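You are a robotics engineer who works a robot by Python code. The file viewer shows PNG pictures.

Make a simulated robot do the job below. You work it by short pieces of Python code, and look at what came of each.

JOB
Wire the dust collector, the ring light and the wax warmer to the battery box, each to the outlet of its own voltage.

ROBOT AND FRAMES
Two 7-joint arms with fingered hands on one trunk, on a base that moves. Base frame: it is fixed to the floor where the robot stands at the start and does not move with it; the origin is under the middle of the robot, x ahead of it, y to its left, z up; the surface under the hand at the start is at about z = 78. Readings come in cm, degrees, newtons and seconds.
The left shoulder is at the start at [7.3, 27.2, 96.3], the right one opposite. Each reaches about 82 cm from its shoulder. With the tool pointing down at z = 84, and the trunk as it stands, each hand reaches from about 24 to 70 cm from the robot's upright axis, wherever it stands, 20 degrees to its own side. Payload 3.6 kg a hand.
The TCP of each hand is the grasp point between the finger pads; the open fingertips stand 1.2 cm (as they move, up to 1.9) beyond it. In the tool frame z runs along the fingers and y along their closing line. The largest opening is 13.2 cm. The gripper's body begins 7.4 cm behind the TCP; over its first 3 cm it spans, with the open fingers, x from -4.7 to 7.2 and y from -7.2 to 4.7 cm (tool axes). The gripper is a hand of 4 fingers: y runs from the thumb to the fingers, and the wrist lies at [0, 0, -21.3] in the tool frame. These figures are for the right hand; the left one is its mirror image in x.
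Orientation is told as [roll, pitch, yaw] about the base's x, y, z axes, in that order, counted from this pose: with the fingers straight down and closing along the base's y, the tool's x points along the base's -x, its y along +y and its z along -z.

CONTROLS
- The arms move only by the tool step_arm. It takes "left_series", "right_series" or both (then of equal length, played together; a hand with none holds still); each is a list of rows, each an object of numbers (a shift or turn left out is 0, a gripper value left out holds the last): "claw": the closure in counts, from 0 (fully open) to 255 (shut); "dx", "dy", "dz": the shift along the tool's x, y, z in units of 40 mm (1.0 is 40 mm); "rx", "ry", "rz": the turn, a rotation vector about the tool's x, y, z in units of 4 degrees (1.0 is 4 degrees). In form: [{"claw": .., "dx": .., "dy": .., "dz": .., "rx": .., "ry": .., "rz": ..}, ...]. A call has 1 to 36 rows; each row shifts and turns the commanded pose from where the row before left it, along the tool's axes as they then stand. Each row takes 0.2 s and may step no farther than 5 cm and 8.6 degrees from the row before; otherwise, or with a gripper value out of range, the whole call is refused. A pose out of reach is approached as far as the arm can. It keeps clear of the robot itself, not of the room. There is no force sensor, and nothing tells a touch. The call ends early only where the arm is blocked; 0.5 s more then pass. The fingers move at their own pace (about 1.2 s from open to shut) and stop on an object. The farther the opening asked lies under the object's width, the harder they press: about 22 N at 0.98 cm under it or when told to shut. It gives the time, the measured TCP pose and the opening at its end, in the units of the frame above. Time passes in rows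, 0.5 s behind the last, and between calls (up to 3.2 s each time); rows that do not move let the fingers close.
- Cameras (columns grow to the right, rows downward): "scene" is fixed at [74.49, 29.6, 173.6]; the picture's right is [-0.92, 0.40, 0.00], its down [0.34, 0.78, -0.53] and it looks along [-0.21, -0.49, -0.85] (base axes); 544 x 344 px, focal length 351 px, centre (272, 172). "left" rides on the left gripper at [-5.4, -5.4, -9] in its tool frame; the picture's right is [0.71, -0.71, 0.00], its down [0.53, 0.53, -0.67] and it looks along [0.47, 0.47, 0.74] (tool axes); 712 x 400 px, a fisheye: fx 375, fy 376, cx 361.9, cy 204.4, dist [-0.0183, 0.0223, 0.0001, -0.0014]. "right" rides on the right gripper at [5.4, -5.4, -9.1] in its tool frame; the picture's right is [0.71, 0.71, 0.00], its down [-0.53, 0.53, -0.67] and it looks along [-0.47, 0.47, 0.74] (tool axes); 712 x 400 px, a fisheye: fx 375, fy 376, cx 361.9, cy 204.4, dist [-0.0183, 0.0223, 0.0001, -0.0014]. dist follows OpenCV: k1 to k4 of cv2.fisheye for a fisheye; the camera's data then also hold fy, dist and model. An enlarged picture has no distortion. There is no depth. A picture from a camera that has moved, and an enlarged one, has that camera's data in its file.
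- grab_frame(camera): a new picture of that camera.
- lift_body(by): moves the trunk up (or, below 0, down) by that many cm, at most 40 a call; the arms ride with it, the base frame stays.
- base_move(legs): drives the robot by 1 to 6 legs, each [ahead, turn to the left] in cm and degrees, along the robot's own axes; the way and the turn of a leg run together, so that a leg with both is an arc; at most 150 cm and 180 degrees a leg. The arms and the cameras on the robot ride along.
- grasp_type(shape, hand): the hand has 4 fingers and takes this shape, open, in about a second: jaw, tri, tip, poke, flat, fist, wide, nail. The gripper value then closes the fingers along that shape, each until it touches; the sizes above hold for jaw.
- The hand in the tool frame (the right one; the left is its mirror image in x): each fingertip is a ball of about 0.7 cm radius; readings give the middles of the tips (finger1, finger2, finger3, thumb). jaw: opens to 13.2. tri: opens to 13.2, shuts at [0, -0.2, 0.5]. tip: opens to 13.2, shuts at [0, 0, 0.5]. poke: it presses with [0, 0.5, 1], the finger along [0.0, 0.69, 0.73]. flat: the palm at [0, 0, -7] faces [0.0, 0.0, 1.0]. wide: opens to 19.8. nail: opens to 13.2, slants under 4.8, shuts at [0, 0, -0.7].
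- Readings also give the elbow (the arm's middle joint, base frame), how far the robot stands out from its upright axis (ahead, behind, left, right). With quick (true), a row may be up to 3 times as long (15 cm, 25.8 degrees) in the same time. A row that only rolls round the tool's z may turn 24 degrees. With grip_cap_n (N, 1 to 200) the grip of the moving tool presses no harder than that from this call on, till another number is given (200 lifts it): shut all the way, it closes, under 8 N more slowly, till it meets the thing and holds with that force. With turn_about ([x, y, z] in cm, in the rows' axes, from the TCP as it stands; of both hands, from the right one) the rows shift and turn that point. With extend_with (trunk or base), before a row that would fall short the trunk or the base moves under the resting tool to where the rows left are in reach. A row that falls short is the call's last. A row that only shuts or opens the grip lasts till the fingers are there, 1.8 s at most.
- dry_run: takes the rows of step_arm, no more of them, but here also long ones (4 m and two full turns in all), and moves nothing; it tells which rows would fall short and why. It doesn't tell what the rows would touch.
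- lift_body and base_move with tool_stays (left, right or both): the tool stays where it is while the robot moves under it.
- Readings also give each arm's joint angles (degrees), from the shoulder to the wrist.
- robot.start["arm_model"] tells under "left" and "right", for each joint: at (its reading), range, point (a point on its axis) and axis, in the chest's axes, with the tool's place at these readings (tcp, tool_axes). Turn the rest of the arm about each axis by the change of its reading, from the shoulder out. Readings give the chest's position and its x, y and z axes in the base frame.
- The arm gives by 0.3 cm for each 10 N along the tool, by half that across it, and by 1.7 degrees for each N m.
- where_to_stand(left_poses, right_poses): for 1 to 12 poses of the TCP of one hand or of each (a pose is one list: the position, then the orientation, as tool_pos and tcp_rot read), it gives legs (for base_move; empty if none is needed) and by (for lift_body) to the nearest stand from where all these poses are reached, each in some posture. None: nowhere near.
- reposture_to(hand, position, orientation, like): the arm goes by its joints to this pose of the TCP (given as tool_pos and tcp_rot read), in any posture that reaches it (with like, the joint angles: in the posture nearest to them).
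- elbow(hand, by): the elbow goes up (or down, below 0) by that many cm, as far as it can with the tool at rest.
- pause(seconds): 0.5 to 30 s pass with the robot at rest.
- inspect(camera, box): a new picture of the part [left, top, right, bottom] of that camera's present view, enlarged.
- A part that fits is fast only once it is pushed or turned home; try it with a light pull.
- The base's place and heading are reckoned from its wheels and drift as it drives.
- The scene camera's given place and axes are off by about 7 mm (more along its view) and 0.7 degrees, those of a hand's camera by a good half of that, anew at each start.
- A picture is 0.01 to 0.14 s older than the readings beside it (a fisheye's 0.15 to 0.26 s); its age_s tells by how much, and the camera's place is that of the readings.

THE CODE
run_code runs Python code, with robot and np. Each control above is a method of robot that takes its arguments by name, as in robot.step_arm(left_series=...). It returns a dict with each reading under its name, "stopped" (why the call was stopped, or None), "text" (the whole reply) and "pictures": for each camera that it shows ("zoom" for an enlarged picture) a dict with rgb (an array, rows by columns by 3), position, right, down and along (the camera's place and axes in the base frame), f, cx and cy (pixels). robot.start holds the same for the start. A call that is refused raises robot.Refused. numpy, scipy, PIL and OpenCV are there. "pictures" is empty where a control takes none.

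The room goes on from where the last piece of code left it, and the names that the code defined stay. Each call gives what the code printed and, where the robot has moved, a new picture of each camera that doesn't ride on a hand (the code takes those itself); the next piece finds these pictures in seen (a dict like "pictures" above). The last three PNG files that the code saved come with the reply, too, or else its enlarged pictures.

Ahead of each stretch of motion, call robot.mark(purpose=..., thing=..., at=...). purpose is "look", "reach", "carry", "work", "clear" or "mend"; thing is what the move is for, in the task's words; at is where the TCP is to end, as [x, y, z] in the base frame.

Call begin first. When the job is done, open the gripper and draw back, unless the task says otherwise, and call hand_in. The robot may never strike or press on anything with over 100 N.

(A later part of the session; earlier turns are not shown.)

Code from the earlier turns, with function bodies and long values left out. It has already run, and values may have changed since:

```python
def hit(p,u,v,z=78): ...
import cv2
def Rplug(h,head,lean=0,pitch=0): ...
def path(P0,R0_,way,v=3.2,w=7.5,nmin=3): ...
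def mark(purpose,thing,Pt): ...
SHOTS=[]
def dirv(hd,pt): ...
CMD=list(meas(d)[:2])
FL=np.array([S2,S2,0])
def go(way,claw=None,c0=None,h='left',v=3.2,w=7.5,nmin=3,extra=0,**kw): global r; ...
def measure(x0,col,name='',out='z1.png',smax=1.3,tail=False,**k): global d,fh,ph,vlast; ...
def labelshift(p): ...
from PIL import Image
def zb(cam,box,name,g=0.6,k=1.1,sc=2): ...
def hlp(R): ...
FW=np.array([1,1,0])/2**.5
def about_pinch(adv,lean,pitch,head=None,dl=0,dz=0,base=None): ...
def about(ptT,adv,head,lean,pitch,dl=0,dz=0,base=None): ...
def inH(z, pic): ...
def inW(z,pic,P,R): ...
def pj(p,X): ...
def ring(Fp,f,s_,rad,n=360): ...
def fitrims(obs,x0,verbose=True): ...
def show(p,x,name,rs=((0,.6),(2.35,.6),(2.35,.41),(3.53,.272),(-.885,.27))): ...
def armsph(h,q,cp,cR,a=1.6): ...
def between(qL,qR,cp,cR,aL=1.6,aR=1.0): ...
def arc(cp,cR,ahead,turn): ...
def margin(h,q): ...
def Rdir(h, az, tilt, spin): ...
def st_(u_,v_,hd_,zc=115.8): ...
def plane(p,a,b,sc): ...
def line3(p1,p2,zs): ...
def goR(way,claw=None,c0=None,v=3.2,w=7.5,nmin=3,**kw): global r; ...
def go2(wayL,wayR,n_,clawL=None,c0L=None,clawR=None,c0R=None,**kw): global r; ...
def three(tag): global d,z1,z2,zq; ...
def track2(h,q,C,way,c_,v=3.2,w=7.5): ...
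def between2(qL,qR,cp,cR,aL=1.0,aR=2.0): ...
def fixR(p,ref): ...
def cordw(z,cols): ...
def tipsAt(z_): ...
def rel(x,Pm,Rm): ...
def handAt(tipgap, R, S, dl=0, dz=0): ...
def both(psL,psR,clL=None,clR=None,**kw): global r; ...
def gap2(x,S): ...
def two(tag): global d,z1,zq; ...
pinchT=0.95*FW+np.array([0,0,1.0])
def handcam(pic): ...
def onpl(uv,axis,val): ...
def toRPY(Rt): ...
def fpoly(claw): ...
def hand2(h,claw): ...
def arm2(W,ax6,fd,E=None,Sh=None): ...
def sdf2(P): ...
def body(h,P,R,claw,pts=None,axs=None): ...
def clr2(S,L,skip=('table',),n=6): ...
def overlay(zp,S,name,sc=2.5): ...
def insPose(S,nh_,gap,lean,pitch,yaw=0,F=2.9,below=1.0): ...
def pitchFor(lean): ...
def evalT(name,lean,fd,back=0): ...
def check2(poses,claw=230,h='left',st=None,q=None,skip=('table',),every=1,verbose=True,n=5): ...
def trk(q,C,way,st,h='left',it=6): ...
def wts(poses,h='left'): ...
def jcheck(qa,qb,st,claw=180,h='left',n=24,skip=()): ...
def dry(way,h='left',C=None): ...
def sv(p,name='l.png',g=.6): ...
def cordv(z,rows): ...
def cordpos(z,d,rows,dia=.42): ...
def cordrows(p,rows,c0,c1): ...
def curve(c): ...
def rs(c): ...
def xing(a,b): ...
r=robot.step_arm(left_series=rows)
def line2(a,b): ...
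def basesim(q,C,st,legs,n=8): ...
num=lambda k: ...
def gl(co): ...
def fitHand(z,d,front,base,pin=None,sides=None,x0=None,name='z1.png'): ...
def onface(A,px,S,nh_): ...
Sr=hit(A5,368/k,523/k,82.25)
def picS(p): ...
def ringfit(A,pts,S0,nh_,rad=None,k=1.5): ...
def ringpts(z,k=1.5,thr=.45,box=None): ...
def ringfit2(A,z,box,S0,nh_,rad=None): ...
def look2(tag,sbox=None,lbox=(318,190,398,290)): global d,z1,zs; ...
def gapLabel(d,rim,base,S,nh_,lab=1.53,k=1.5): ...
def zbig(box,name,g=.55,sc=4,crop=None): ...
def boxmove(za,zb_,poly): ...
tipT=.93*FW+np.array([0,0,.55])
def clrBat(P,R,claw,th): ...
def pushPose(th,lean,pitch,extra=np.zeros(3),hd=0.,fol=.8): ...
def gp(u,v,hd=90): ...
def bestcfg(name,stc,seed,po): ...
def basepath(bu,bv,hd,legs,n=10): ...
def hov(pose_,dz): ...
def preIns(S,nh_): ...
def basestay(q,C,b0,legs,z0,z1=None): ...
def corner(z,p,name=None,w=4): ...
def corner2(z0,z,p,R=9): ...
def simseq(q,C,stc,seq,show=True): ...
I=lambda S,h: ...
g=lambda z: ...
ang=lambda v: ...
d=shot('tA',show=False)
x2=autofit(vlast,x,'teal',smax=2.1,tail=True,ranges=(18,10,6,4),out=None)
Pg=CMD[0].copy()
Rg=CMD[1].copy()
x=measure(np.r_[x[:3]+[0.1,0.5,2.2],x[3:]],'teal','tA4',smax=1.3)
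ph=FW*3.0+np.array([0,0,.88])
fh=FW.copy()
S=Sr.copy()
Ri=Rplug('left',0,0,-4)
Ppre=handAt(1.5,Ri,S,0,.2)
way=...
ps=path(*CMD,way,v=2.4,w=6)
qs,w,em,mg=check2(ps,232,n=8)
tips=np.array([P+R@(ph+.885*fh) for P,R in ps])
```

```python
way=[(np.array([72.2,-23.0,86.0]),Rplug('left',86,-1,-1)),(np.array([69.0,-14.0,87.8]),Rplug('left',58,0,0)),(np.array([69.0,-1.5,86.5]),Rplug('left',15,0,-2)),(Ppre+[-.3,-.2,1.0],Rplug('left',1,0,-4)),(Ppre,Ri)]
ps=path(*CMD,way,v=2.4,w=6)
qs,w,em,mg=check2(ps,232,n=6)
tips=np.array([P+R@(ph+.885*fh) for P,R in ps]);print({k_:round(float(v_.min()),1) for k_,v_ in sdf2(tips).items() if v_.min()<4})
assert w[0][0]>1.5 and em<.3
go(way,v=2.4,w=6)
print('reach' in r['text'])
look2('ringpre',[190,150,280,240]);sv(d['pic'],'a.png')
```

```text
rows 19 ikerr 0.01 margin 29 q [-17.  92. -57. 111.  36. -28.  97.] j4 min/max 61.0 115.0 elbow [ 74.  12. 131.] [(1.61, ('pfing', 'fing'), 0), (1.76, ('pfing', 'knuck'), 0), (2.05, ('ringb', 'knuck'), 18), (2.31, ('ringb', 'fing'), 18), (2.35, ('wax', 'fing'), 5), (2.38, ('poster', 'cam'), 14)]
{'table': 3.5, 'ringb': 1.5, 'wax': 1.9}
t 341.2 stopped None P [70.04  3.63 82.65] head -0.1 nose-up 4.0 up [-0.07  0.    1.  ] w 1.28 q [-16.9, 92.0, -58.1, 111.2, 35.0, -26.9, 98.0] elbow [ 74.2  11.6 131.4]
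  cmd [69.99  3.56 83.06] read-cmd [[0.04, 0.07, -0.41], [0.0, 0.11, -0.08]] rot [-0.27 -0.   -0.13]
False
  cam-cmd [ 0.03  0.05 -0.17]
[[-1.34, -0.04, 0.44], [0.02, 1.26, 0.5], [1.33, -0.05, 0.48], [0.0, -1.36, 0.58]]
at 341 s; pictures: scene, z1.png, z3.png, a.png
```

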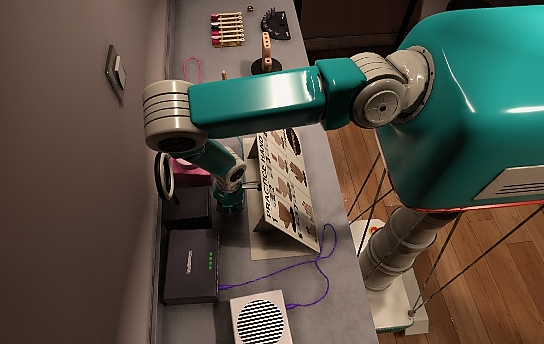

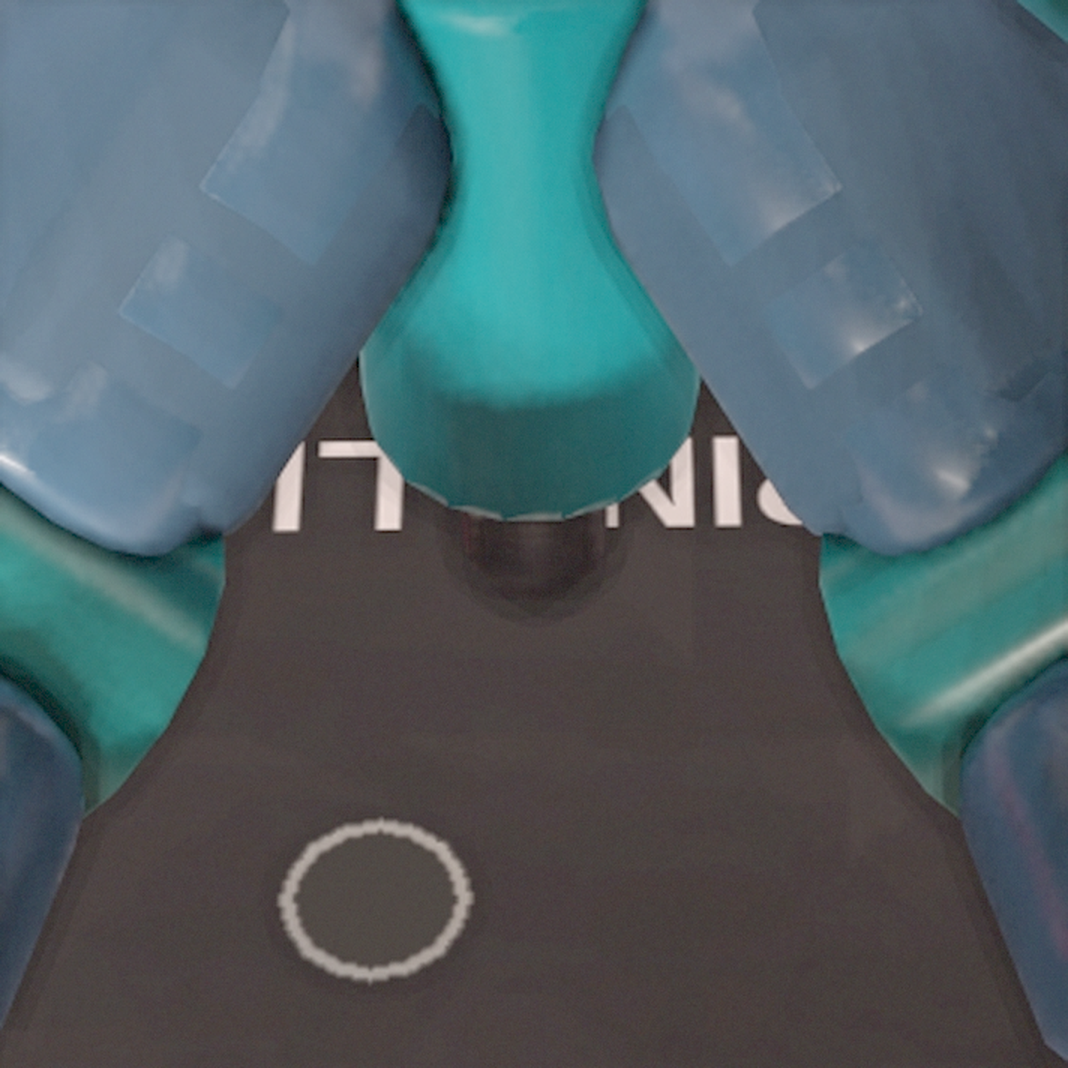

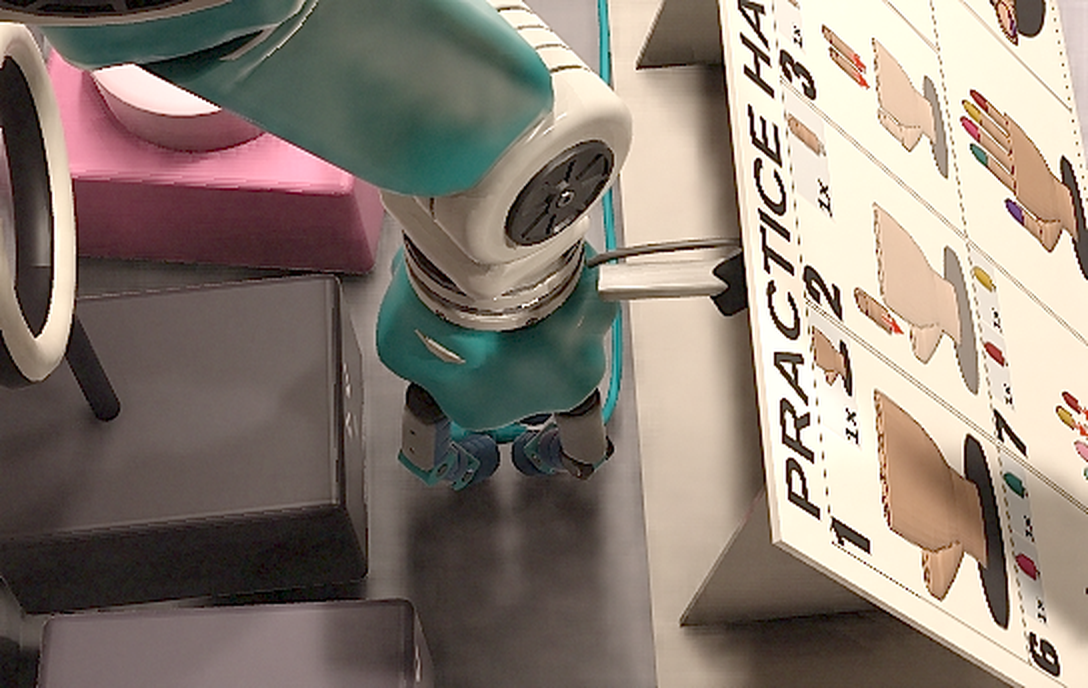

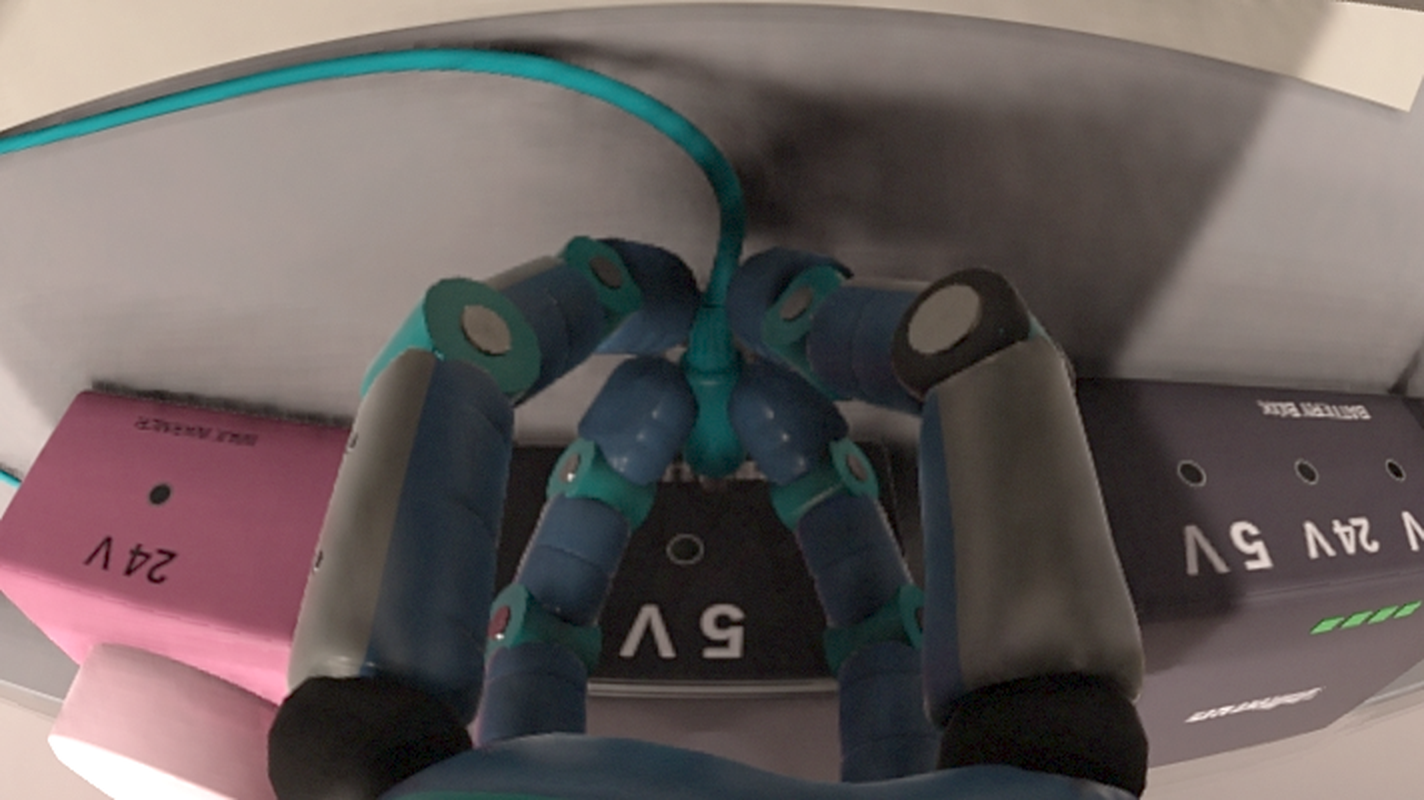

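```python
zh=zb('left',[318,140,398,260],'z2.png',g=0.5,k=1.2,sc=1.5)
print(zh['rgb'].shape)
```

```text
(712, 712, 3)
at 341 s; pictures: z2.png
```

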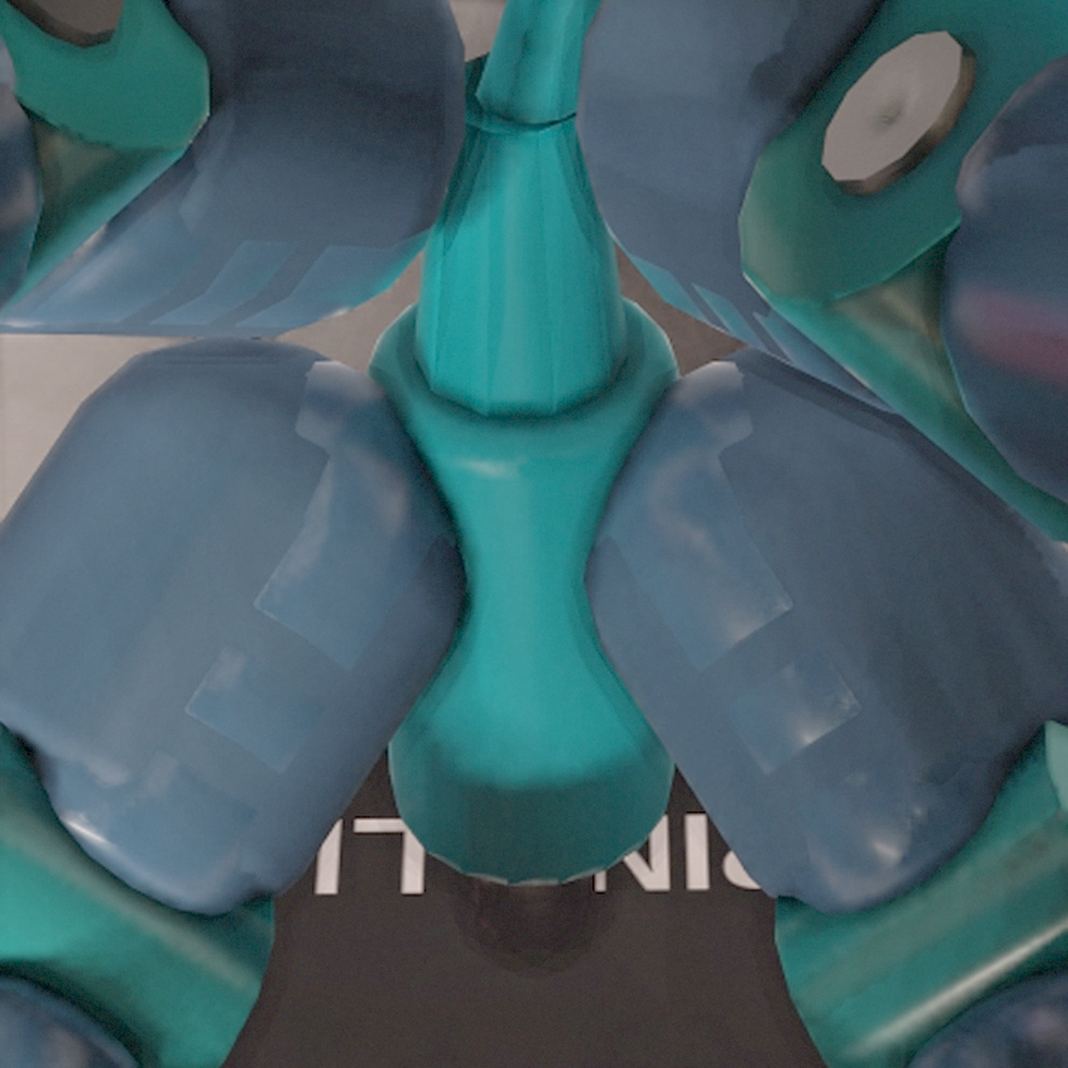

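```python
front=[(393,790),(402,820),(425,851),(463,874),(508,884),(555,882),(600,872),(639,850),(664,818),(672,790)]
base=[(416,358),(430,388),(455,402),(487,415),(520,415),(556,413),(585,398),(612,382),(626,352)]
sides=[(388,760),(390,745),(674,770),(370,372),(678,372)]
x,(p_,f_),A=fitHand(zh,d,front,base,sides=sides)
Pm,Rm,_=d['meas'];A1=inW(d['z'],d['pic'],*d['cmd'])
print(ringfit2(A1,d['z'],(175,535,325,665),Sr,0));print(ringfit2(A1,d['z'],(175,535,325,665),Sr,0,rad=.358))
```

```text
[72.91  3.6  82.23  0.68  4.7 ] [ 0.  1.  0.  1.  0.  2.  0.  1.  0.  0.  1.  2.  0.  2.  1.  2.  3.  1.
  2.  3.  0.  2. -5.  1.]
in hand F 2.85 left 0.04 below 1.03 yaw 0.7 up 0.7
(array([75.43,  2.53, 81.18]), np.float64(0.16768934581992423), 0.075, 204)
(array([62.05,  4.02, 91.49]), 0.358, 0.0, 204)
at 341 s; pictures: z1.png
```

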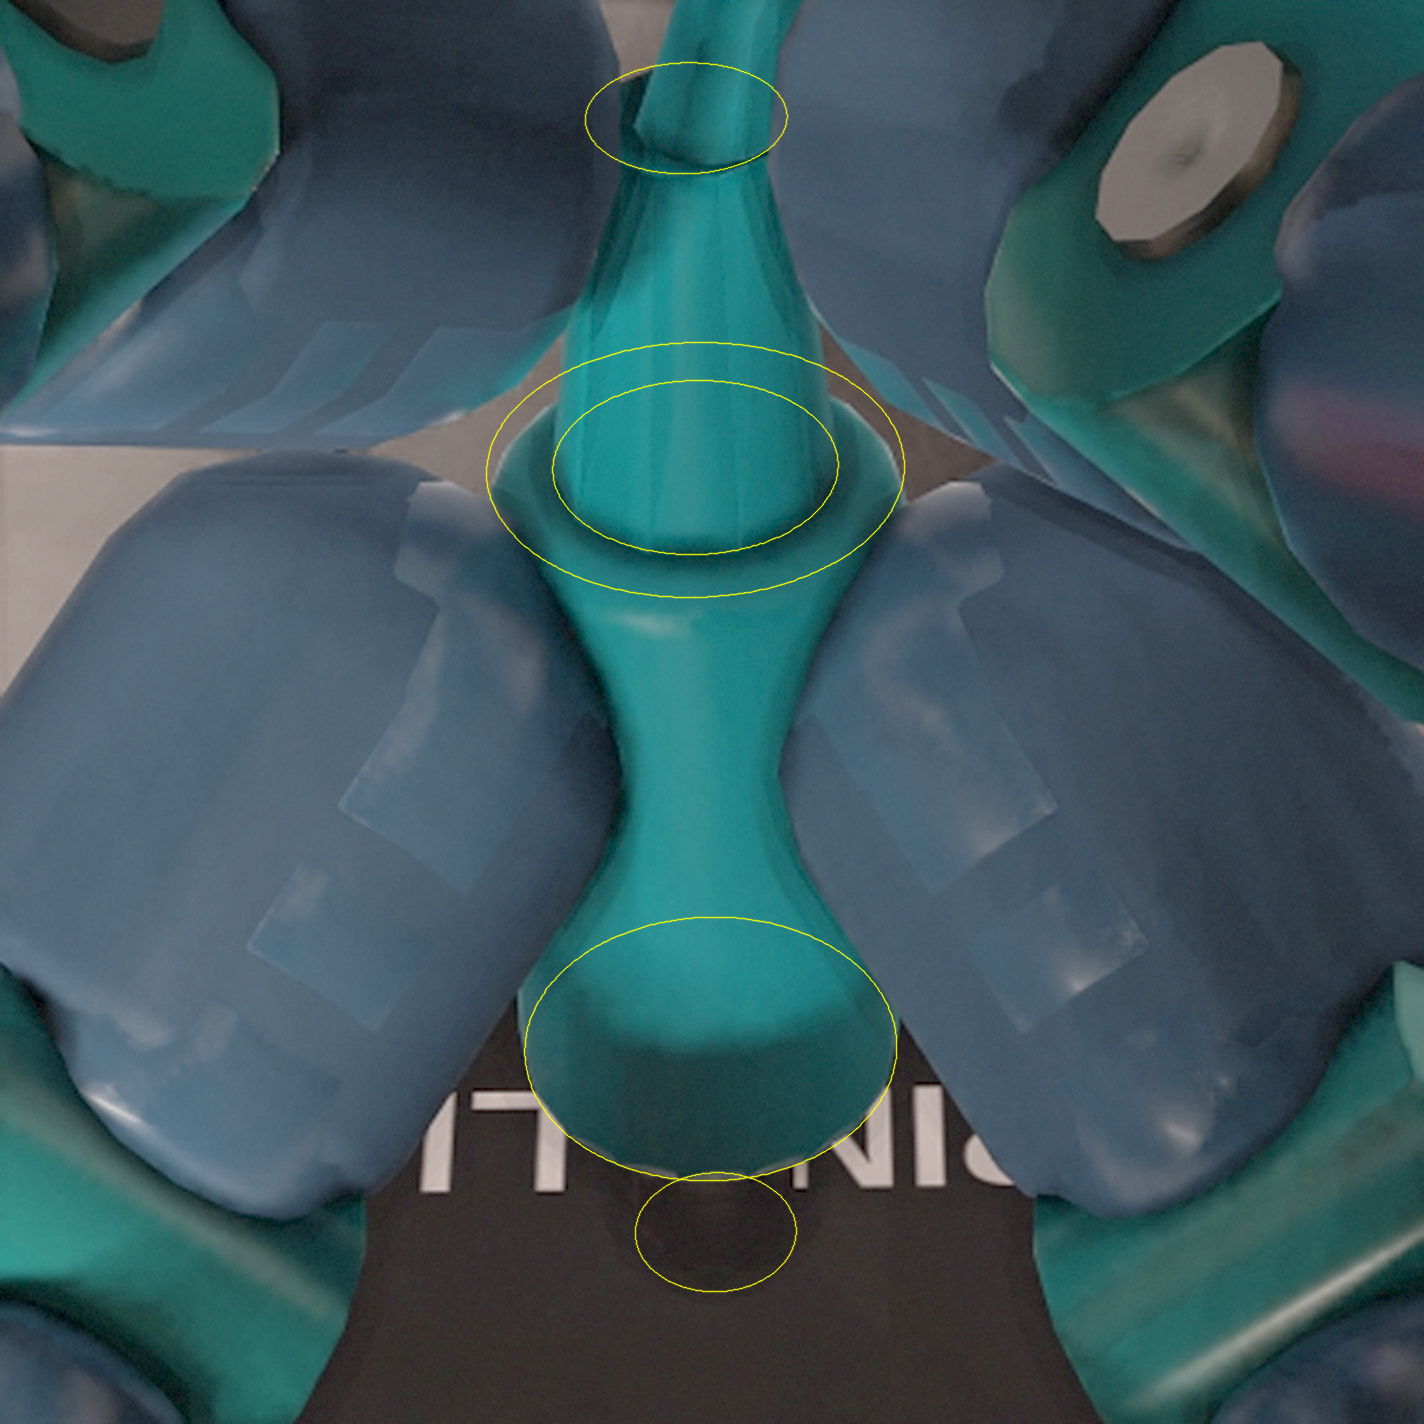

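```python
print(ringfit2(A1,d['z'],(265,805,490,995),Sr,0));print(ringfit2(A1,d['z'],(265,805,490,995),Sr,0,rad=.358))
# face line from the label text and the box's edges
v_=d['v']
print('bottom edge',[hit(v_,a/2,b/2,78.9).round(2) for a,b in[(545,446),(885,443)]])
print('top edge',[hit(v_,a/2,b/2,85.55).round(2) for a,b in[(590,690),(836,688)]])
print('wax',[hit(v_,a/2,b/2,78.9).round(2) for a,b in[(92,391),(345,428)]],hit(v_,160/2,494/2,82.25))
print('bat',[hit(v_,a/2,b/2,82.25).round(2) for a,b in[(1191,473),(1306,472),(1396,469)]])
print(d['meas'][2],CMD[0])
```

```text
(array([75.43,  2.95, 82.69]), np.float64(0.34370194796084474), 0.016, 1312)
(array([75.95,  2.93, 82.35]), 0.358, 0.016, 1312)
bottom edge [array([76.41, -0.84, 78.9 ]), array([76.37,  7.95, 78.9 ])]
top edge [array([76.41,  0.99, 85.55]), array([76.35,  6.01, 85.55])]
wax [array([ 74.12, -15.64,  78.9 ]), array([75.73, -6.47, 78.9 ])] [ 74.62 -10.73  82.25]
bat [array([73.81, 14.56, 82.25]), array([74.05, 18.72, 82.25]), array([74.21, 22.95, 82.25])]
[array([70.04,  3.63, 82.65]), array([69.99,  3.68, 82.98]), array([70.03,  3.61, 82.88])] [69.99  3.56 83.06]
at 341 s; pictures: none, as the robot has not moved
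```

```python
ph,fh=p_.copy(),f_.copy();S=np.array([76.08,2.92,82.26]);nh=0.2
Ri=Rplug('left',-0.3,0,-3.5)
P1_=handAt(.75,Ri,S,0,.1)
go([(P1_,Ri)],v=.7)
look2('ring2');A1=d['A']
def drawpin(A,z,P,R,name='z1.png',S=None):
    im=np.array(Image.open(name).convert('RGB'));f=R@fh;F_=P+R@ph
    for s_,rad,c in((0,.6,(255,255,0)),(-.885,.17,(0,255,0)),(-.7,.275,(0,255,0))):
        C=pj(A,ring(F_,f,s_,rad,72))*1.5;cv2.polylines(im,[C.round().astype(np.int32)],True,c,1)
    if S is not None:
        n=dirv(nh,0);t=((S-F_)@n)/(f@n);X=F_+f*t;print('axis meets face at',(X-S).round(2),'tip',(F_+f*.885-S).round(2))
        tp=F_+f*.885;X=tp+n*((S-tp)@n);C=pj(A,ring(X,n,0,.358,72))*1.5;cv2.polylines(im,[C.round().astype(np.int32)],True,(255,0,0),1)
    Image.fromarray(im).save(name)
drawpin(A1,d['z'],*CMD,S=S)
```

```text
t 342.6 stopped None P [71.57  2.98 82.98] head -0.1 nose-up 3.5 up [-0.06  0.    1.  ] w 1.28 q [-14.1, 93.2, -60.4, 108.5, 41.4, -23.9, 92.5] elbow [ 74.1  11.  131.9]
  cmd [71.54  2.89 83.15] read-cmd [[0.03, 0.09, -0.17], [0.02, 0.1, 0.04]] rot [-0.25  0.01  0.18]
  cam-cmd [-0.05 -0.04 -0.06]
[[-1.34, -0.04, 0.44], [0.02, 1.26, 0.5], [1.33, -0.05, 0.48], [0.0, -1.36, 0.58]]
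axis meets face at [-0.    0.    0.16] tip [-0.75 -0.    0.1 ]
at 343 s; pictures: scene, z1.png
```

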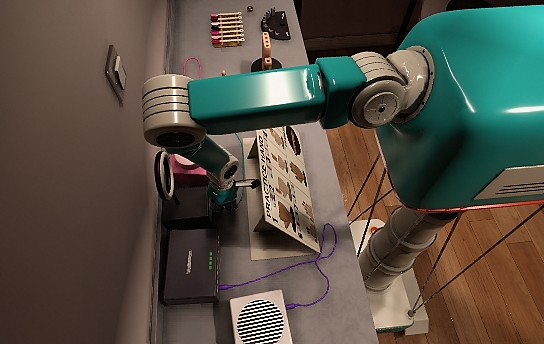

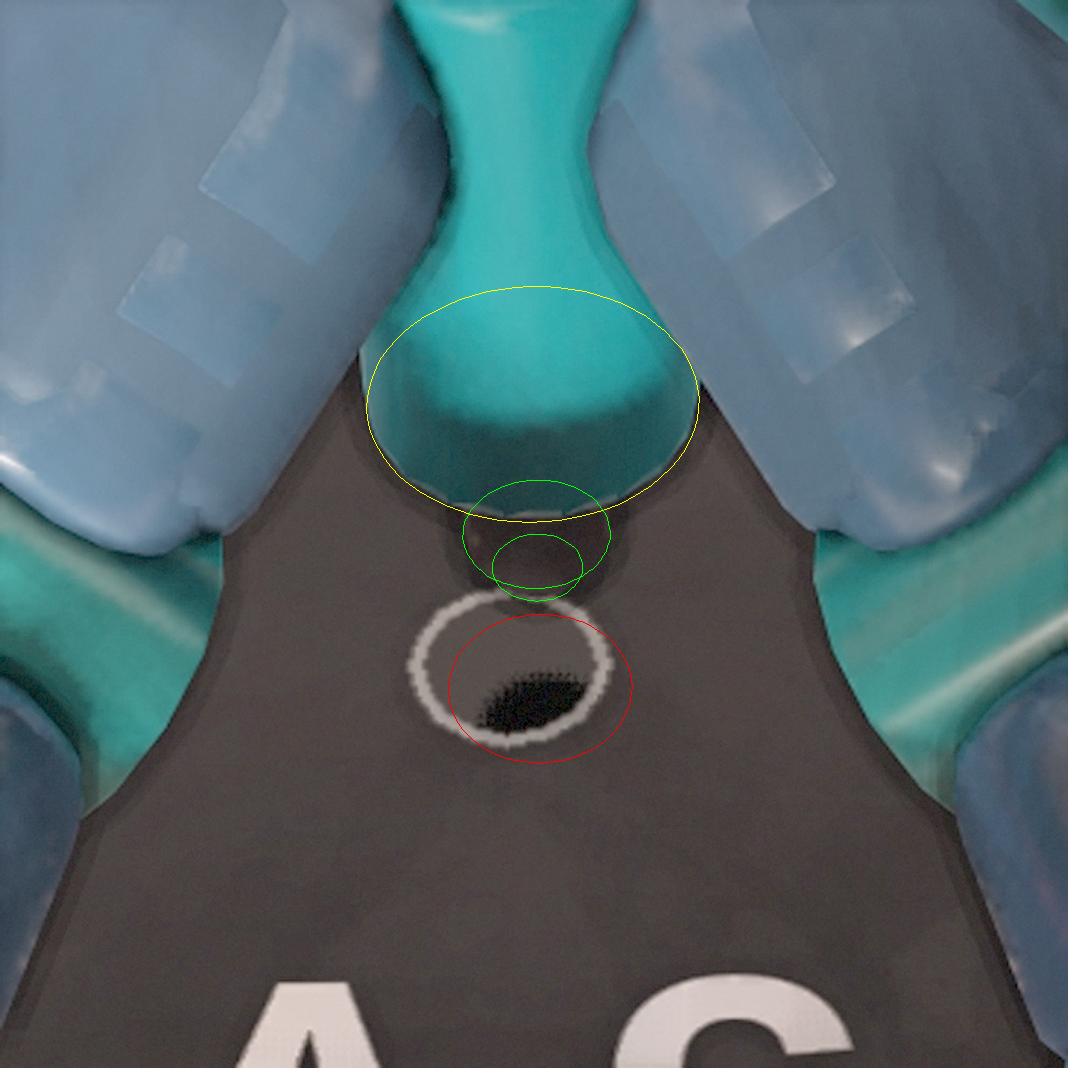

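```python
print(ringfit2(A1,d['z'],(395,580,625,760),S,nh));print(ringfit2(A1,d['z'],(395,580,625,760),S,nh,rad=.358))
dprev=[s_ for s_ in SHOTS if s_['name']=='ringpre'][-1]
for dd_ in (dprev,d):
    Pm,Rm,Ps=dd_['meas'];print(Pm-dd_['cmd'][0])
# triangulate label corners between the two views
zl=zb('left',[300,280,400,380],'z2.png',.5,1.2,1.5)
v_=d['v'];sv(d['pic'],'a.png')
```

```text
(array([76.08,  2.81, 82.25]), np.float64(0.3577197255132884), 0.015, 1104)
(array([76.06,  2.81, 82.26]), 0.358, 0.015, 1104)
[ 0.03  0.08 -0.22]
[-0.    0.05 -0.06]
at 343 s; pictures: z2.png, a.png
```

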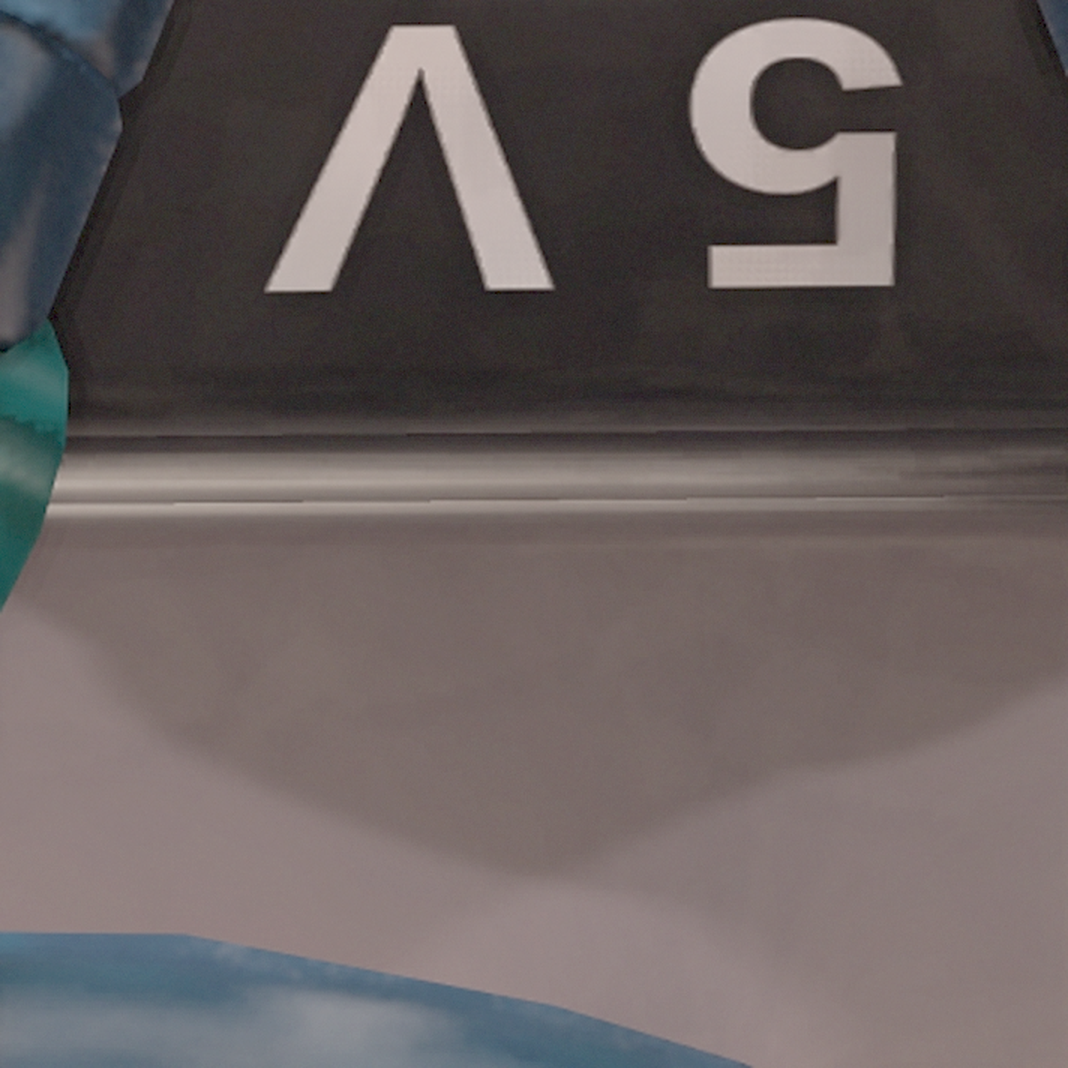

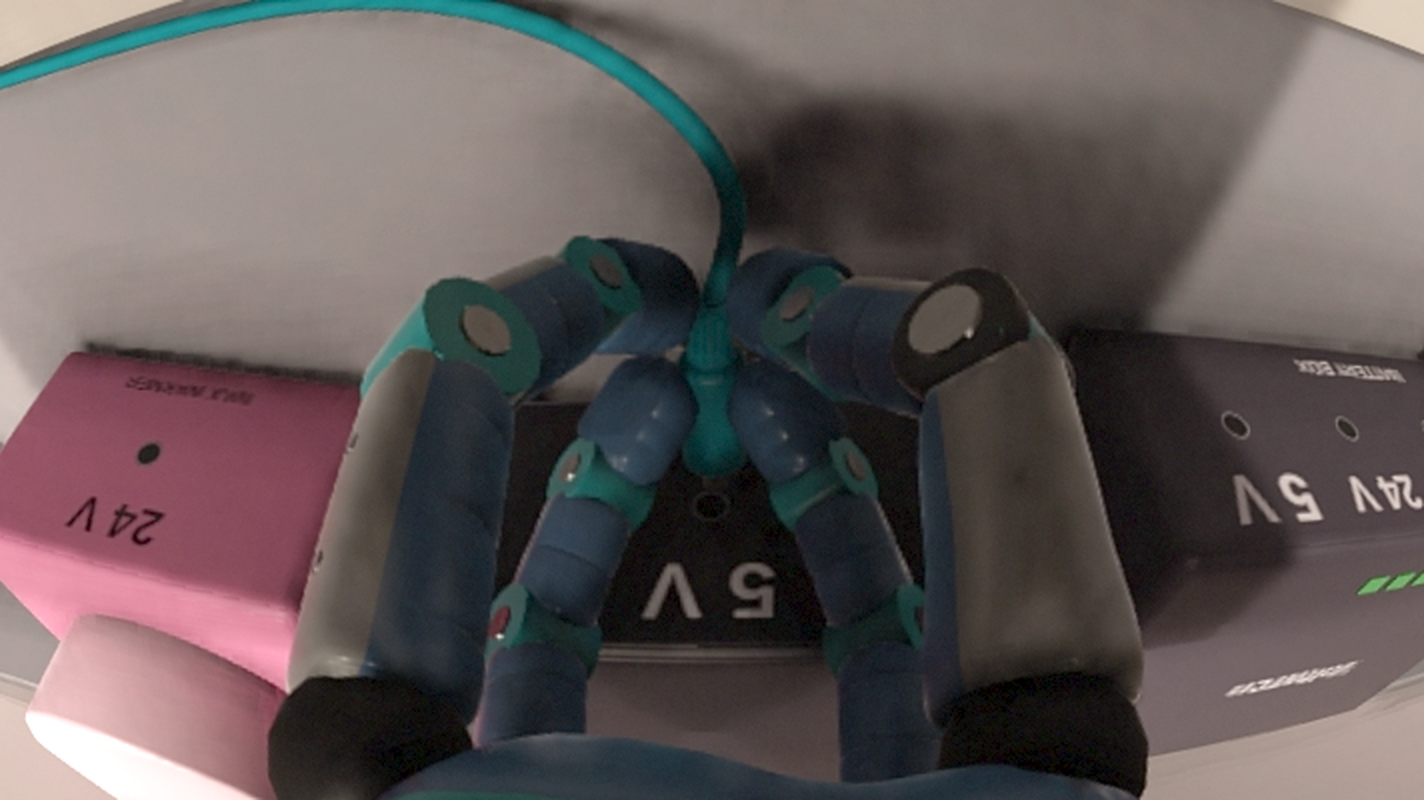

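```python
S=np.array([76.07,2.81,82.25])
mark('work','teal plug into the ring light',handAt(-.885,Ri,S))
Ri2=Rplug('left',-0.3,0,-4)
go([(handAt(.35,Ri2,S,0,.05),Ri2),(handAt(-.3,Ri2,S,0,.05),Ri2)],v=.35)
look2('ring3');drawpin(d['A'],d['z'],*CMD,S=S)
print(ringfit2(d['A'],d['z'],(395,380,680,660),S,nh))
```

```text
t 344.0 stopped None P [72.29  2.85 82.92] head -0.1 nose-up 3.7 up [-0.06  0.01  1.  ] w 1.28 q [-13.5, 93.2, -61.1, 107.0, 43.1, -22.8, 90.8] elbow [ 74.4  11.3 131.7]
  cmd [72.57  2.78 83.05] read-cmd [[-0.29, 0.06, -0.13], [-0.14, 0.14, -0.14]] rot [-0.32  0.32  0.23]
  cam-cmd [-0.32  0.12 -0.06]
[[-1.34, -0.04, 0.44], [0.02, 1.26, 0.5], [1.33, -0.05, 0.48], [0.0, -1.36, 0.58]]
axis meets face at [ 0.   -0.    0.03] tip [0.3  0.   0.05]
(array([76.07,  2.88, 82.48]), np.float64(0.3588520614747889), 0.015, 497)
at 344 s; pictures: scene, z1.png
```

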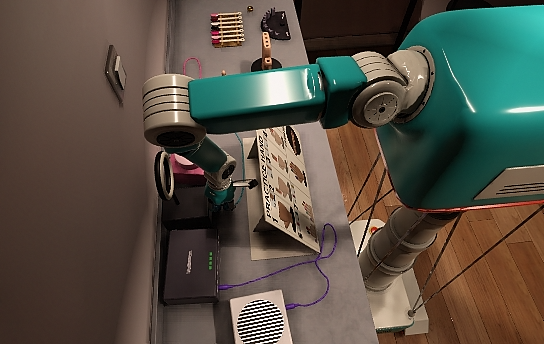

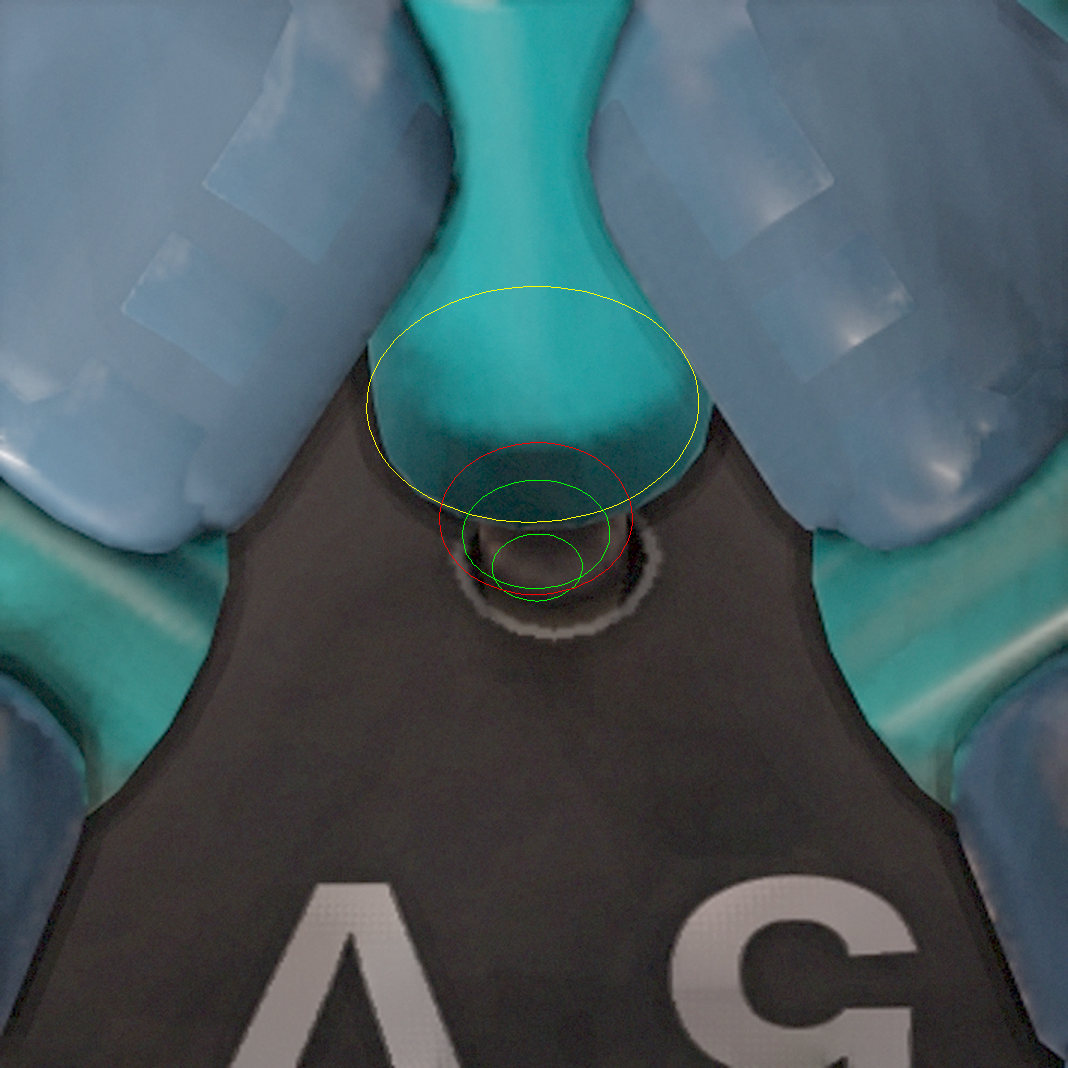

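```python
print(pinchT,tipT)
go([about(pinchT,.5,0,0,-6,dl=.02,dz=.1)],v=.25)
look2('ring4')
def ringnow(d,box=(395,330,700,680)):
    Pm,Rm,_=d['meas'];A=inW(d['z'],d['pic'],Pm,Rm);o=ringfit2(A,d['z'],box,S,nh);print('ring (measured pose)',o,'hand',Pm.round(2));return o
ringnow(d)
```

```text
[0.67 0.67 1.  ] [0.66 0.66 0.55]
t 345.0 stopped None P [72.43  2.71 83.  ] head 0.1 nose-up 5.3 up [-0.09  0.01  1.  ] w 1.28 q [-14.7, 92.8, -59.6, 107.5, 39.8, -24.7, 93.8] elbow [ 74.6  11.4 131.7]
  cmd [73.04  2.8  83.12] read-cmd [[-0.61, -0.09, -0.12], [-0.43, 0.12, -0.19]] rot [-0.4   0.74  0.16]
  cam-cmd [-0.63  0.01 -0.06]
[[-1.34, -0.04, 0.44], [0.02, 1.26, 0.5], [1.33, -0.05, 0.48], [0.0, -1.36, 0.58]]
ring (measured pose) (array([76.07,  2.91, 82.26]), np.float64(0.3674321026129077), 0.015, 354) hand [72.49  2.81 82.99]
at 345 s; pictures: scene, z1.png
```

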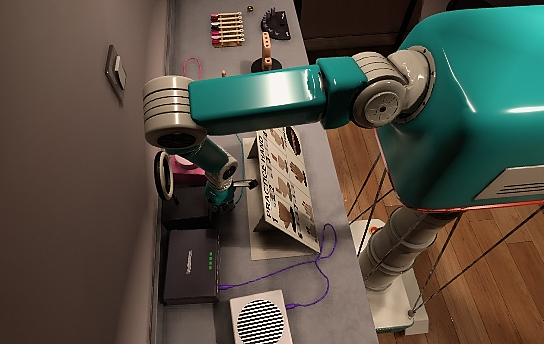

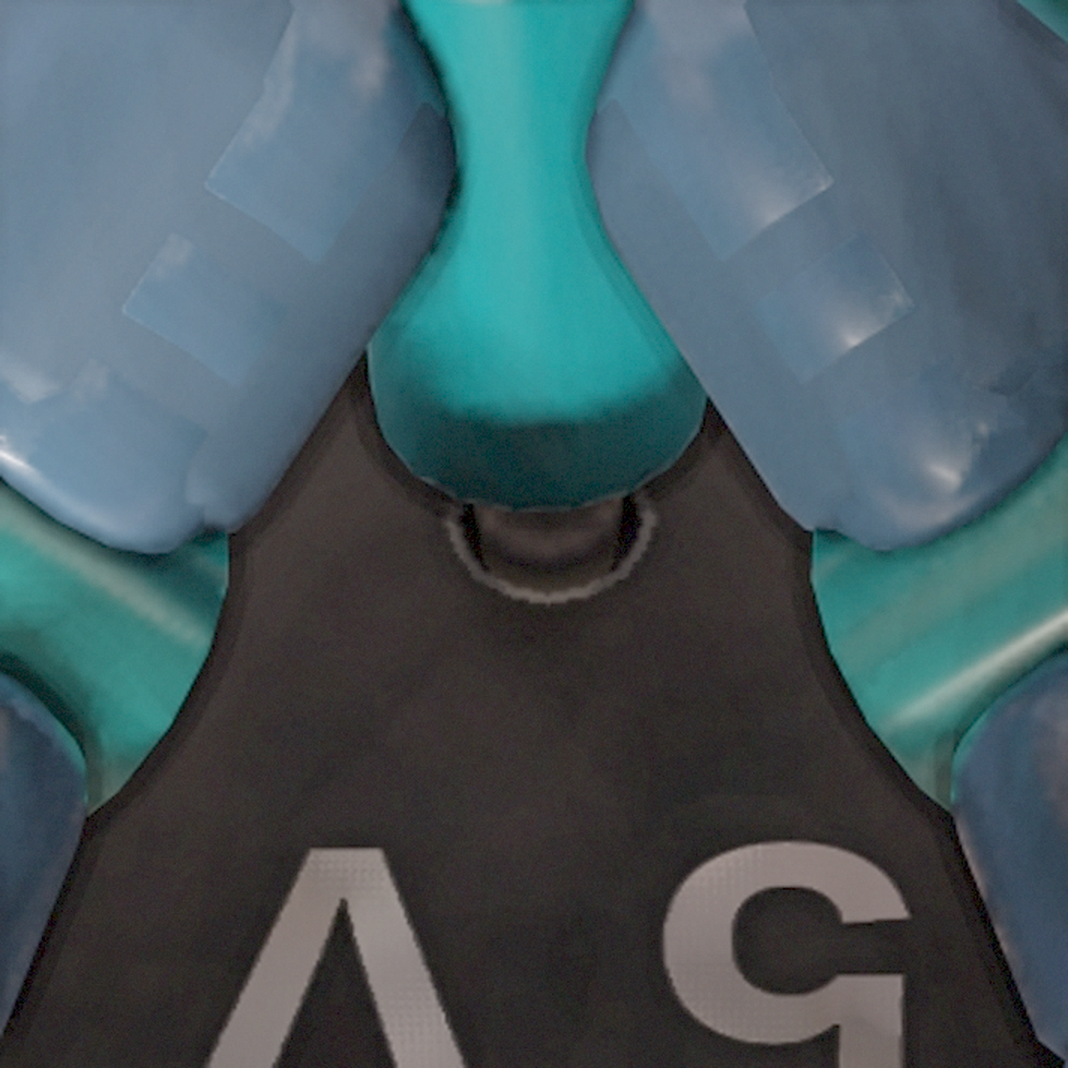

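```python
go([about(pinchT,.45,0,0,-6,dl=.03,dz=.08)],v=.25)
look2('ring5');ringnow(d)
```

```text
t 346.1 stopped None P [72.44  2.85 83.  ] head 0.3 nose-up 4.9 up [-0.09  0.01  1.  ] w 1.31 q [-14.5, 93.0, -59.9, 107.0, 40.7, -23.8, 93.0] elbow [ 74.3  11.  132. ]
  cmd [73.49  2.83 83.2 ] read-cmd [[-1.05, 0.02, -0.2], [-0.81, 0.15, -0.01]] rot [-0.56  1.07  0.23]
  cam-cmd [-0.83  0.08 -0.18]
[[-1.34, -0.04, 0.44], [0.02, 1.26, 0.5], [1.33, -0.05, 0.48], [0.0, -1.36, 0.58]]
ring (measured pose) (array([76.07,  3.01, 82.21]), np.float64(0.3719240502840206), 0.027, 380) hand [72.6   2.91 83.07]
at 346 s; pictures: scene, z1.png
```

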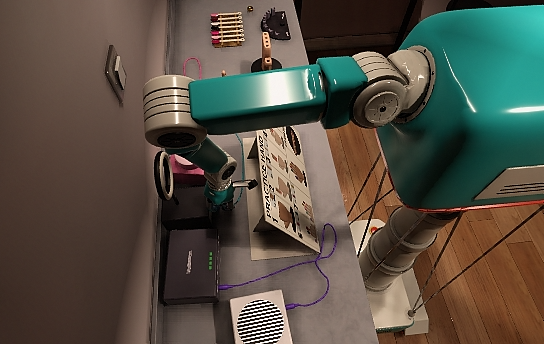

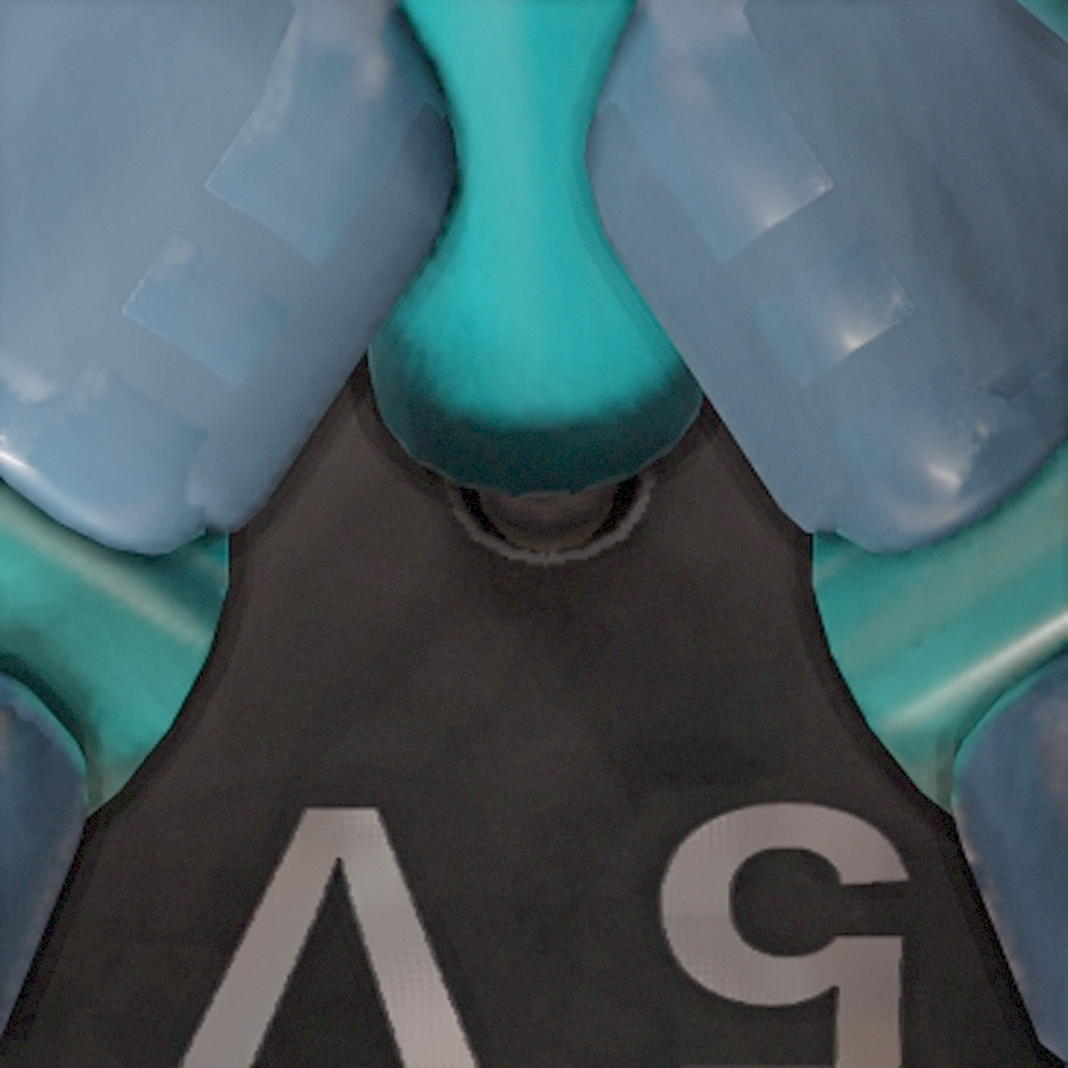

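```python
go([about(pinchT,.5,0,0,-7,dl=.03,dz=.05)],v=.25)
look2('ring6',[195,170,255,230]);ringnow(d)
```

```text
t 347.1 stopped None P [72.74  2.95 82.89] head 0.1 nose-up 5.6 up [-0.1   0.    0.99] w 1.3 q [-14.7, 92.8, -59.6, 107.1, 39.9, -24.8, 93.5] elbow [ 74.4  11.  131.7]
  cmd [73.97  2.86 83.23] read-cmd [[-1.24, 0.08, -0.34], [-1.18, 0.12, -0.12]] rot [-0.26  1.35  0.11]
  cam-cmd [-1.23 -0.01 -0.25]
[[-1.34, -0.04, 0.44], [0.02, 1.26, 0.5], [1.15, -0.04, 0.51], [0.0, -1.36, 0.58]]
ring (measured pose) (array([76.07,  2.92, 81.91]), np.float64(0.6497851148516848), 0.122, 533) hand [72.76  2.93 82.99]
at 347 s; pictures: scene, z1.png, z3.png
```

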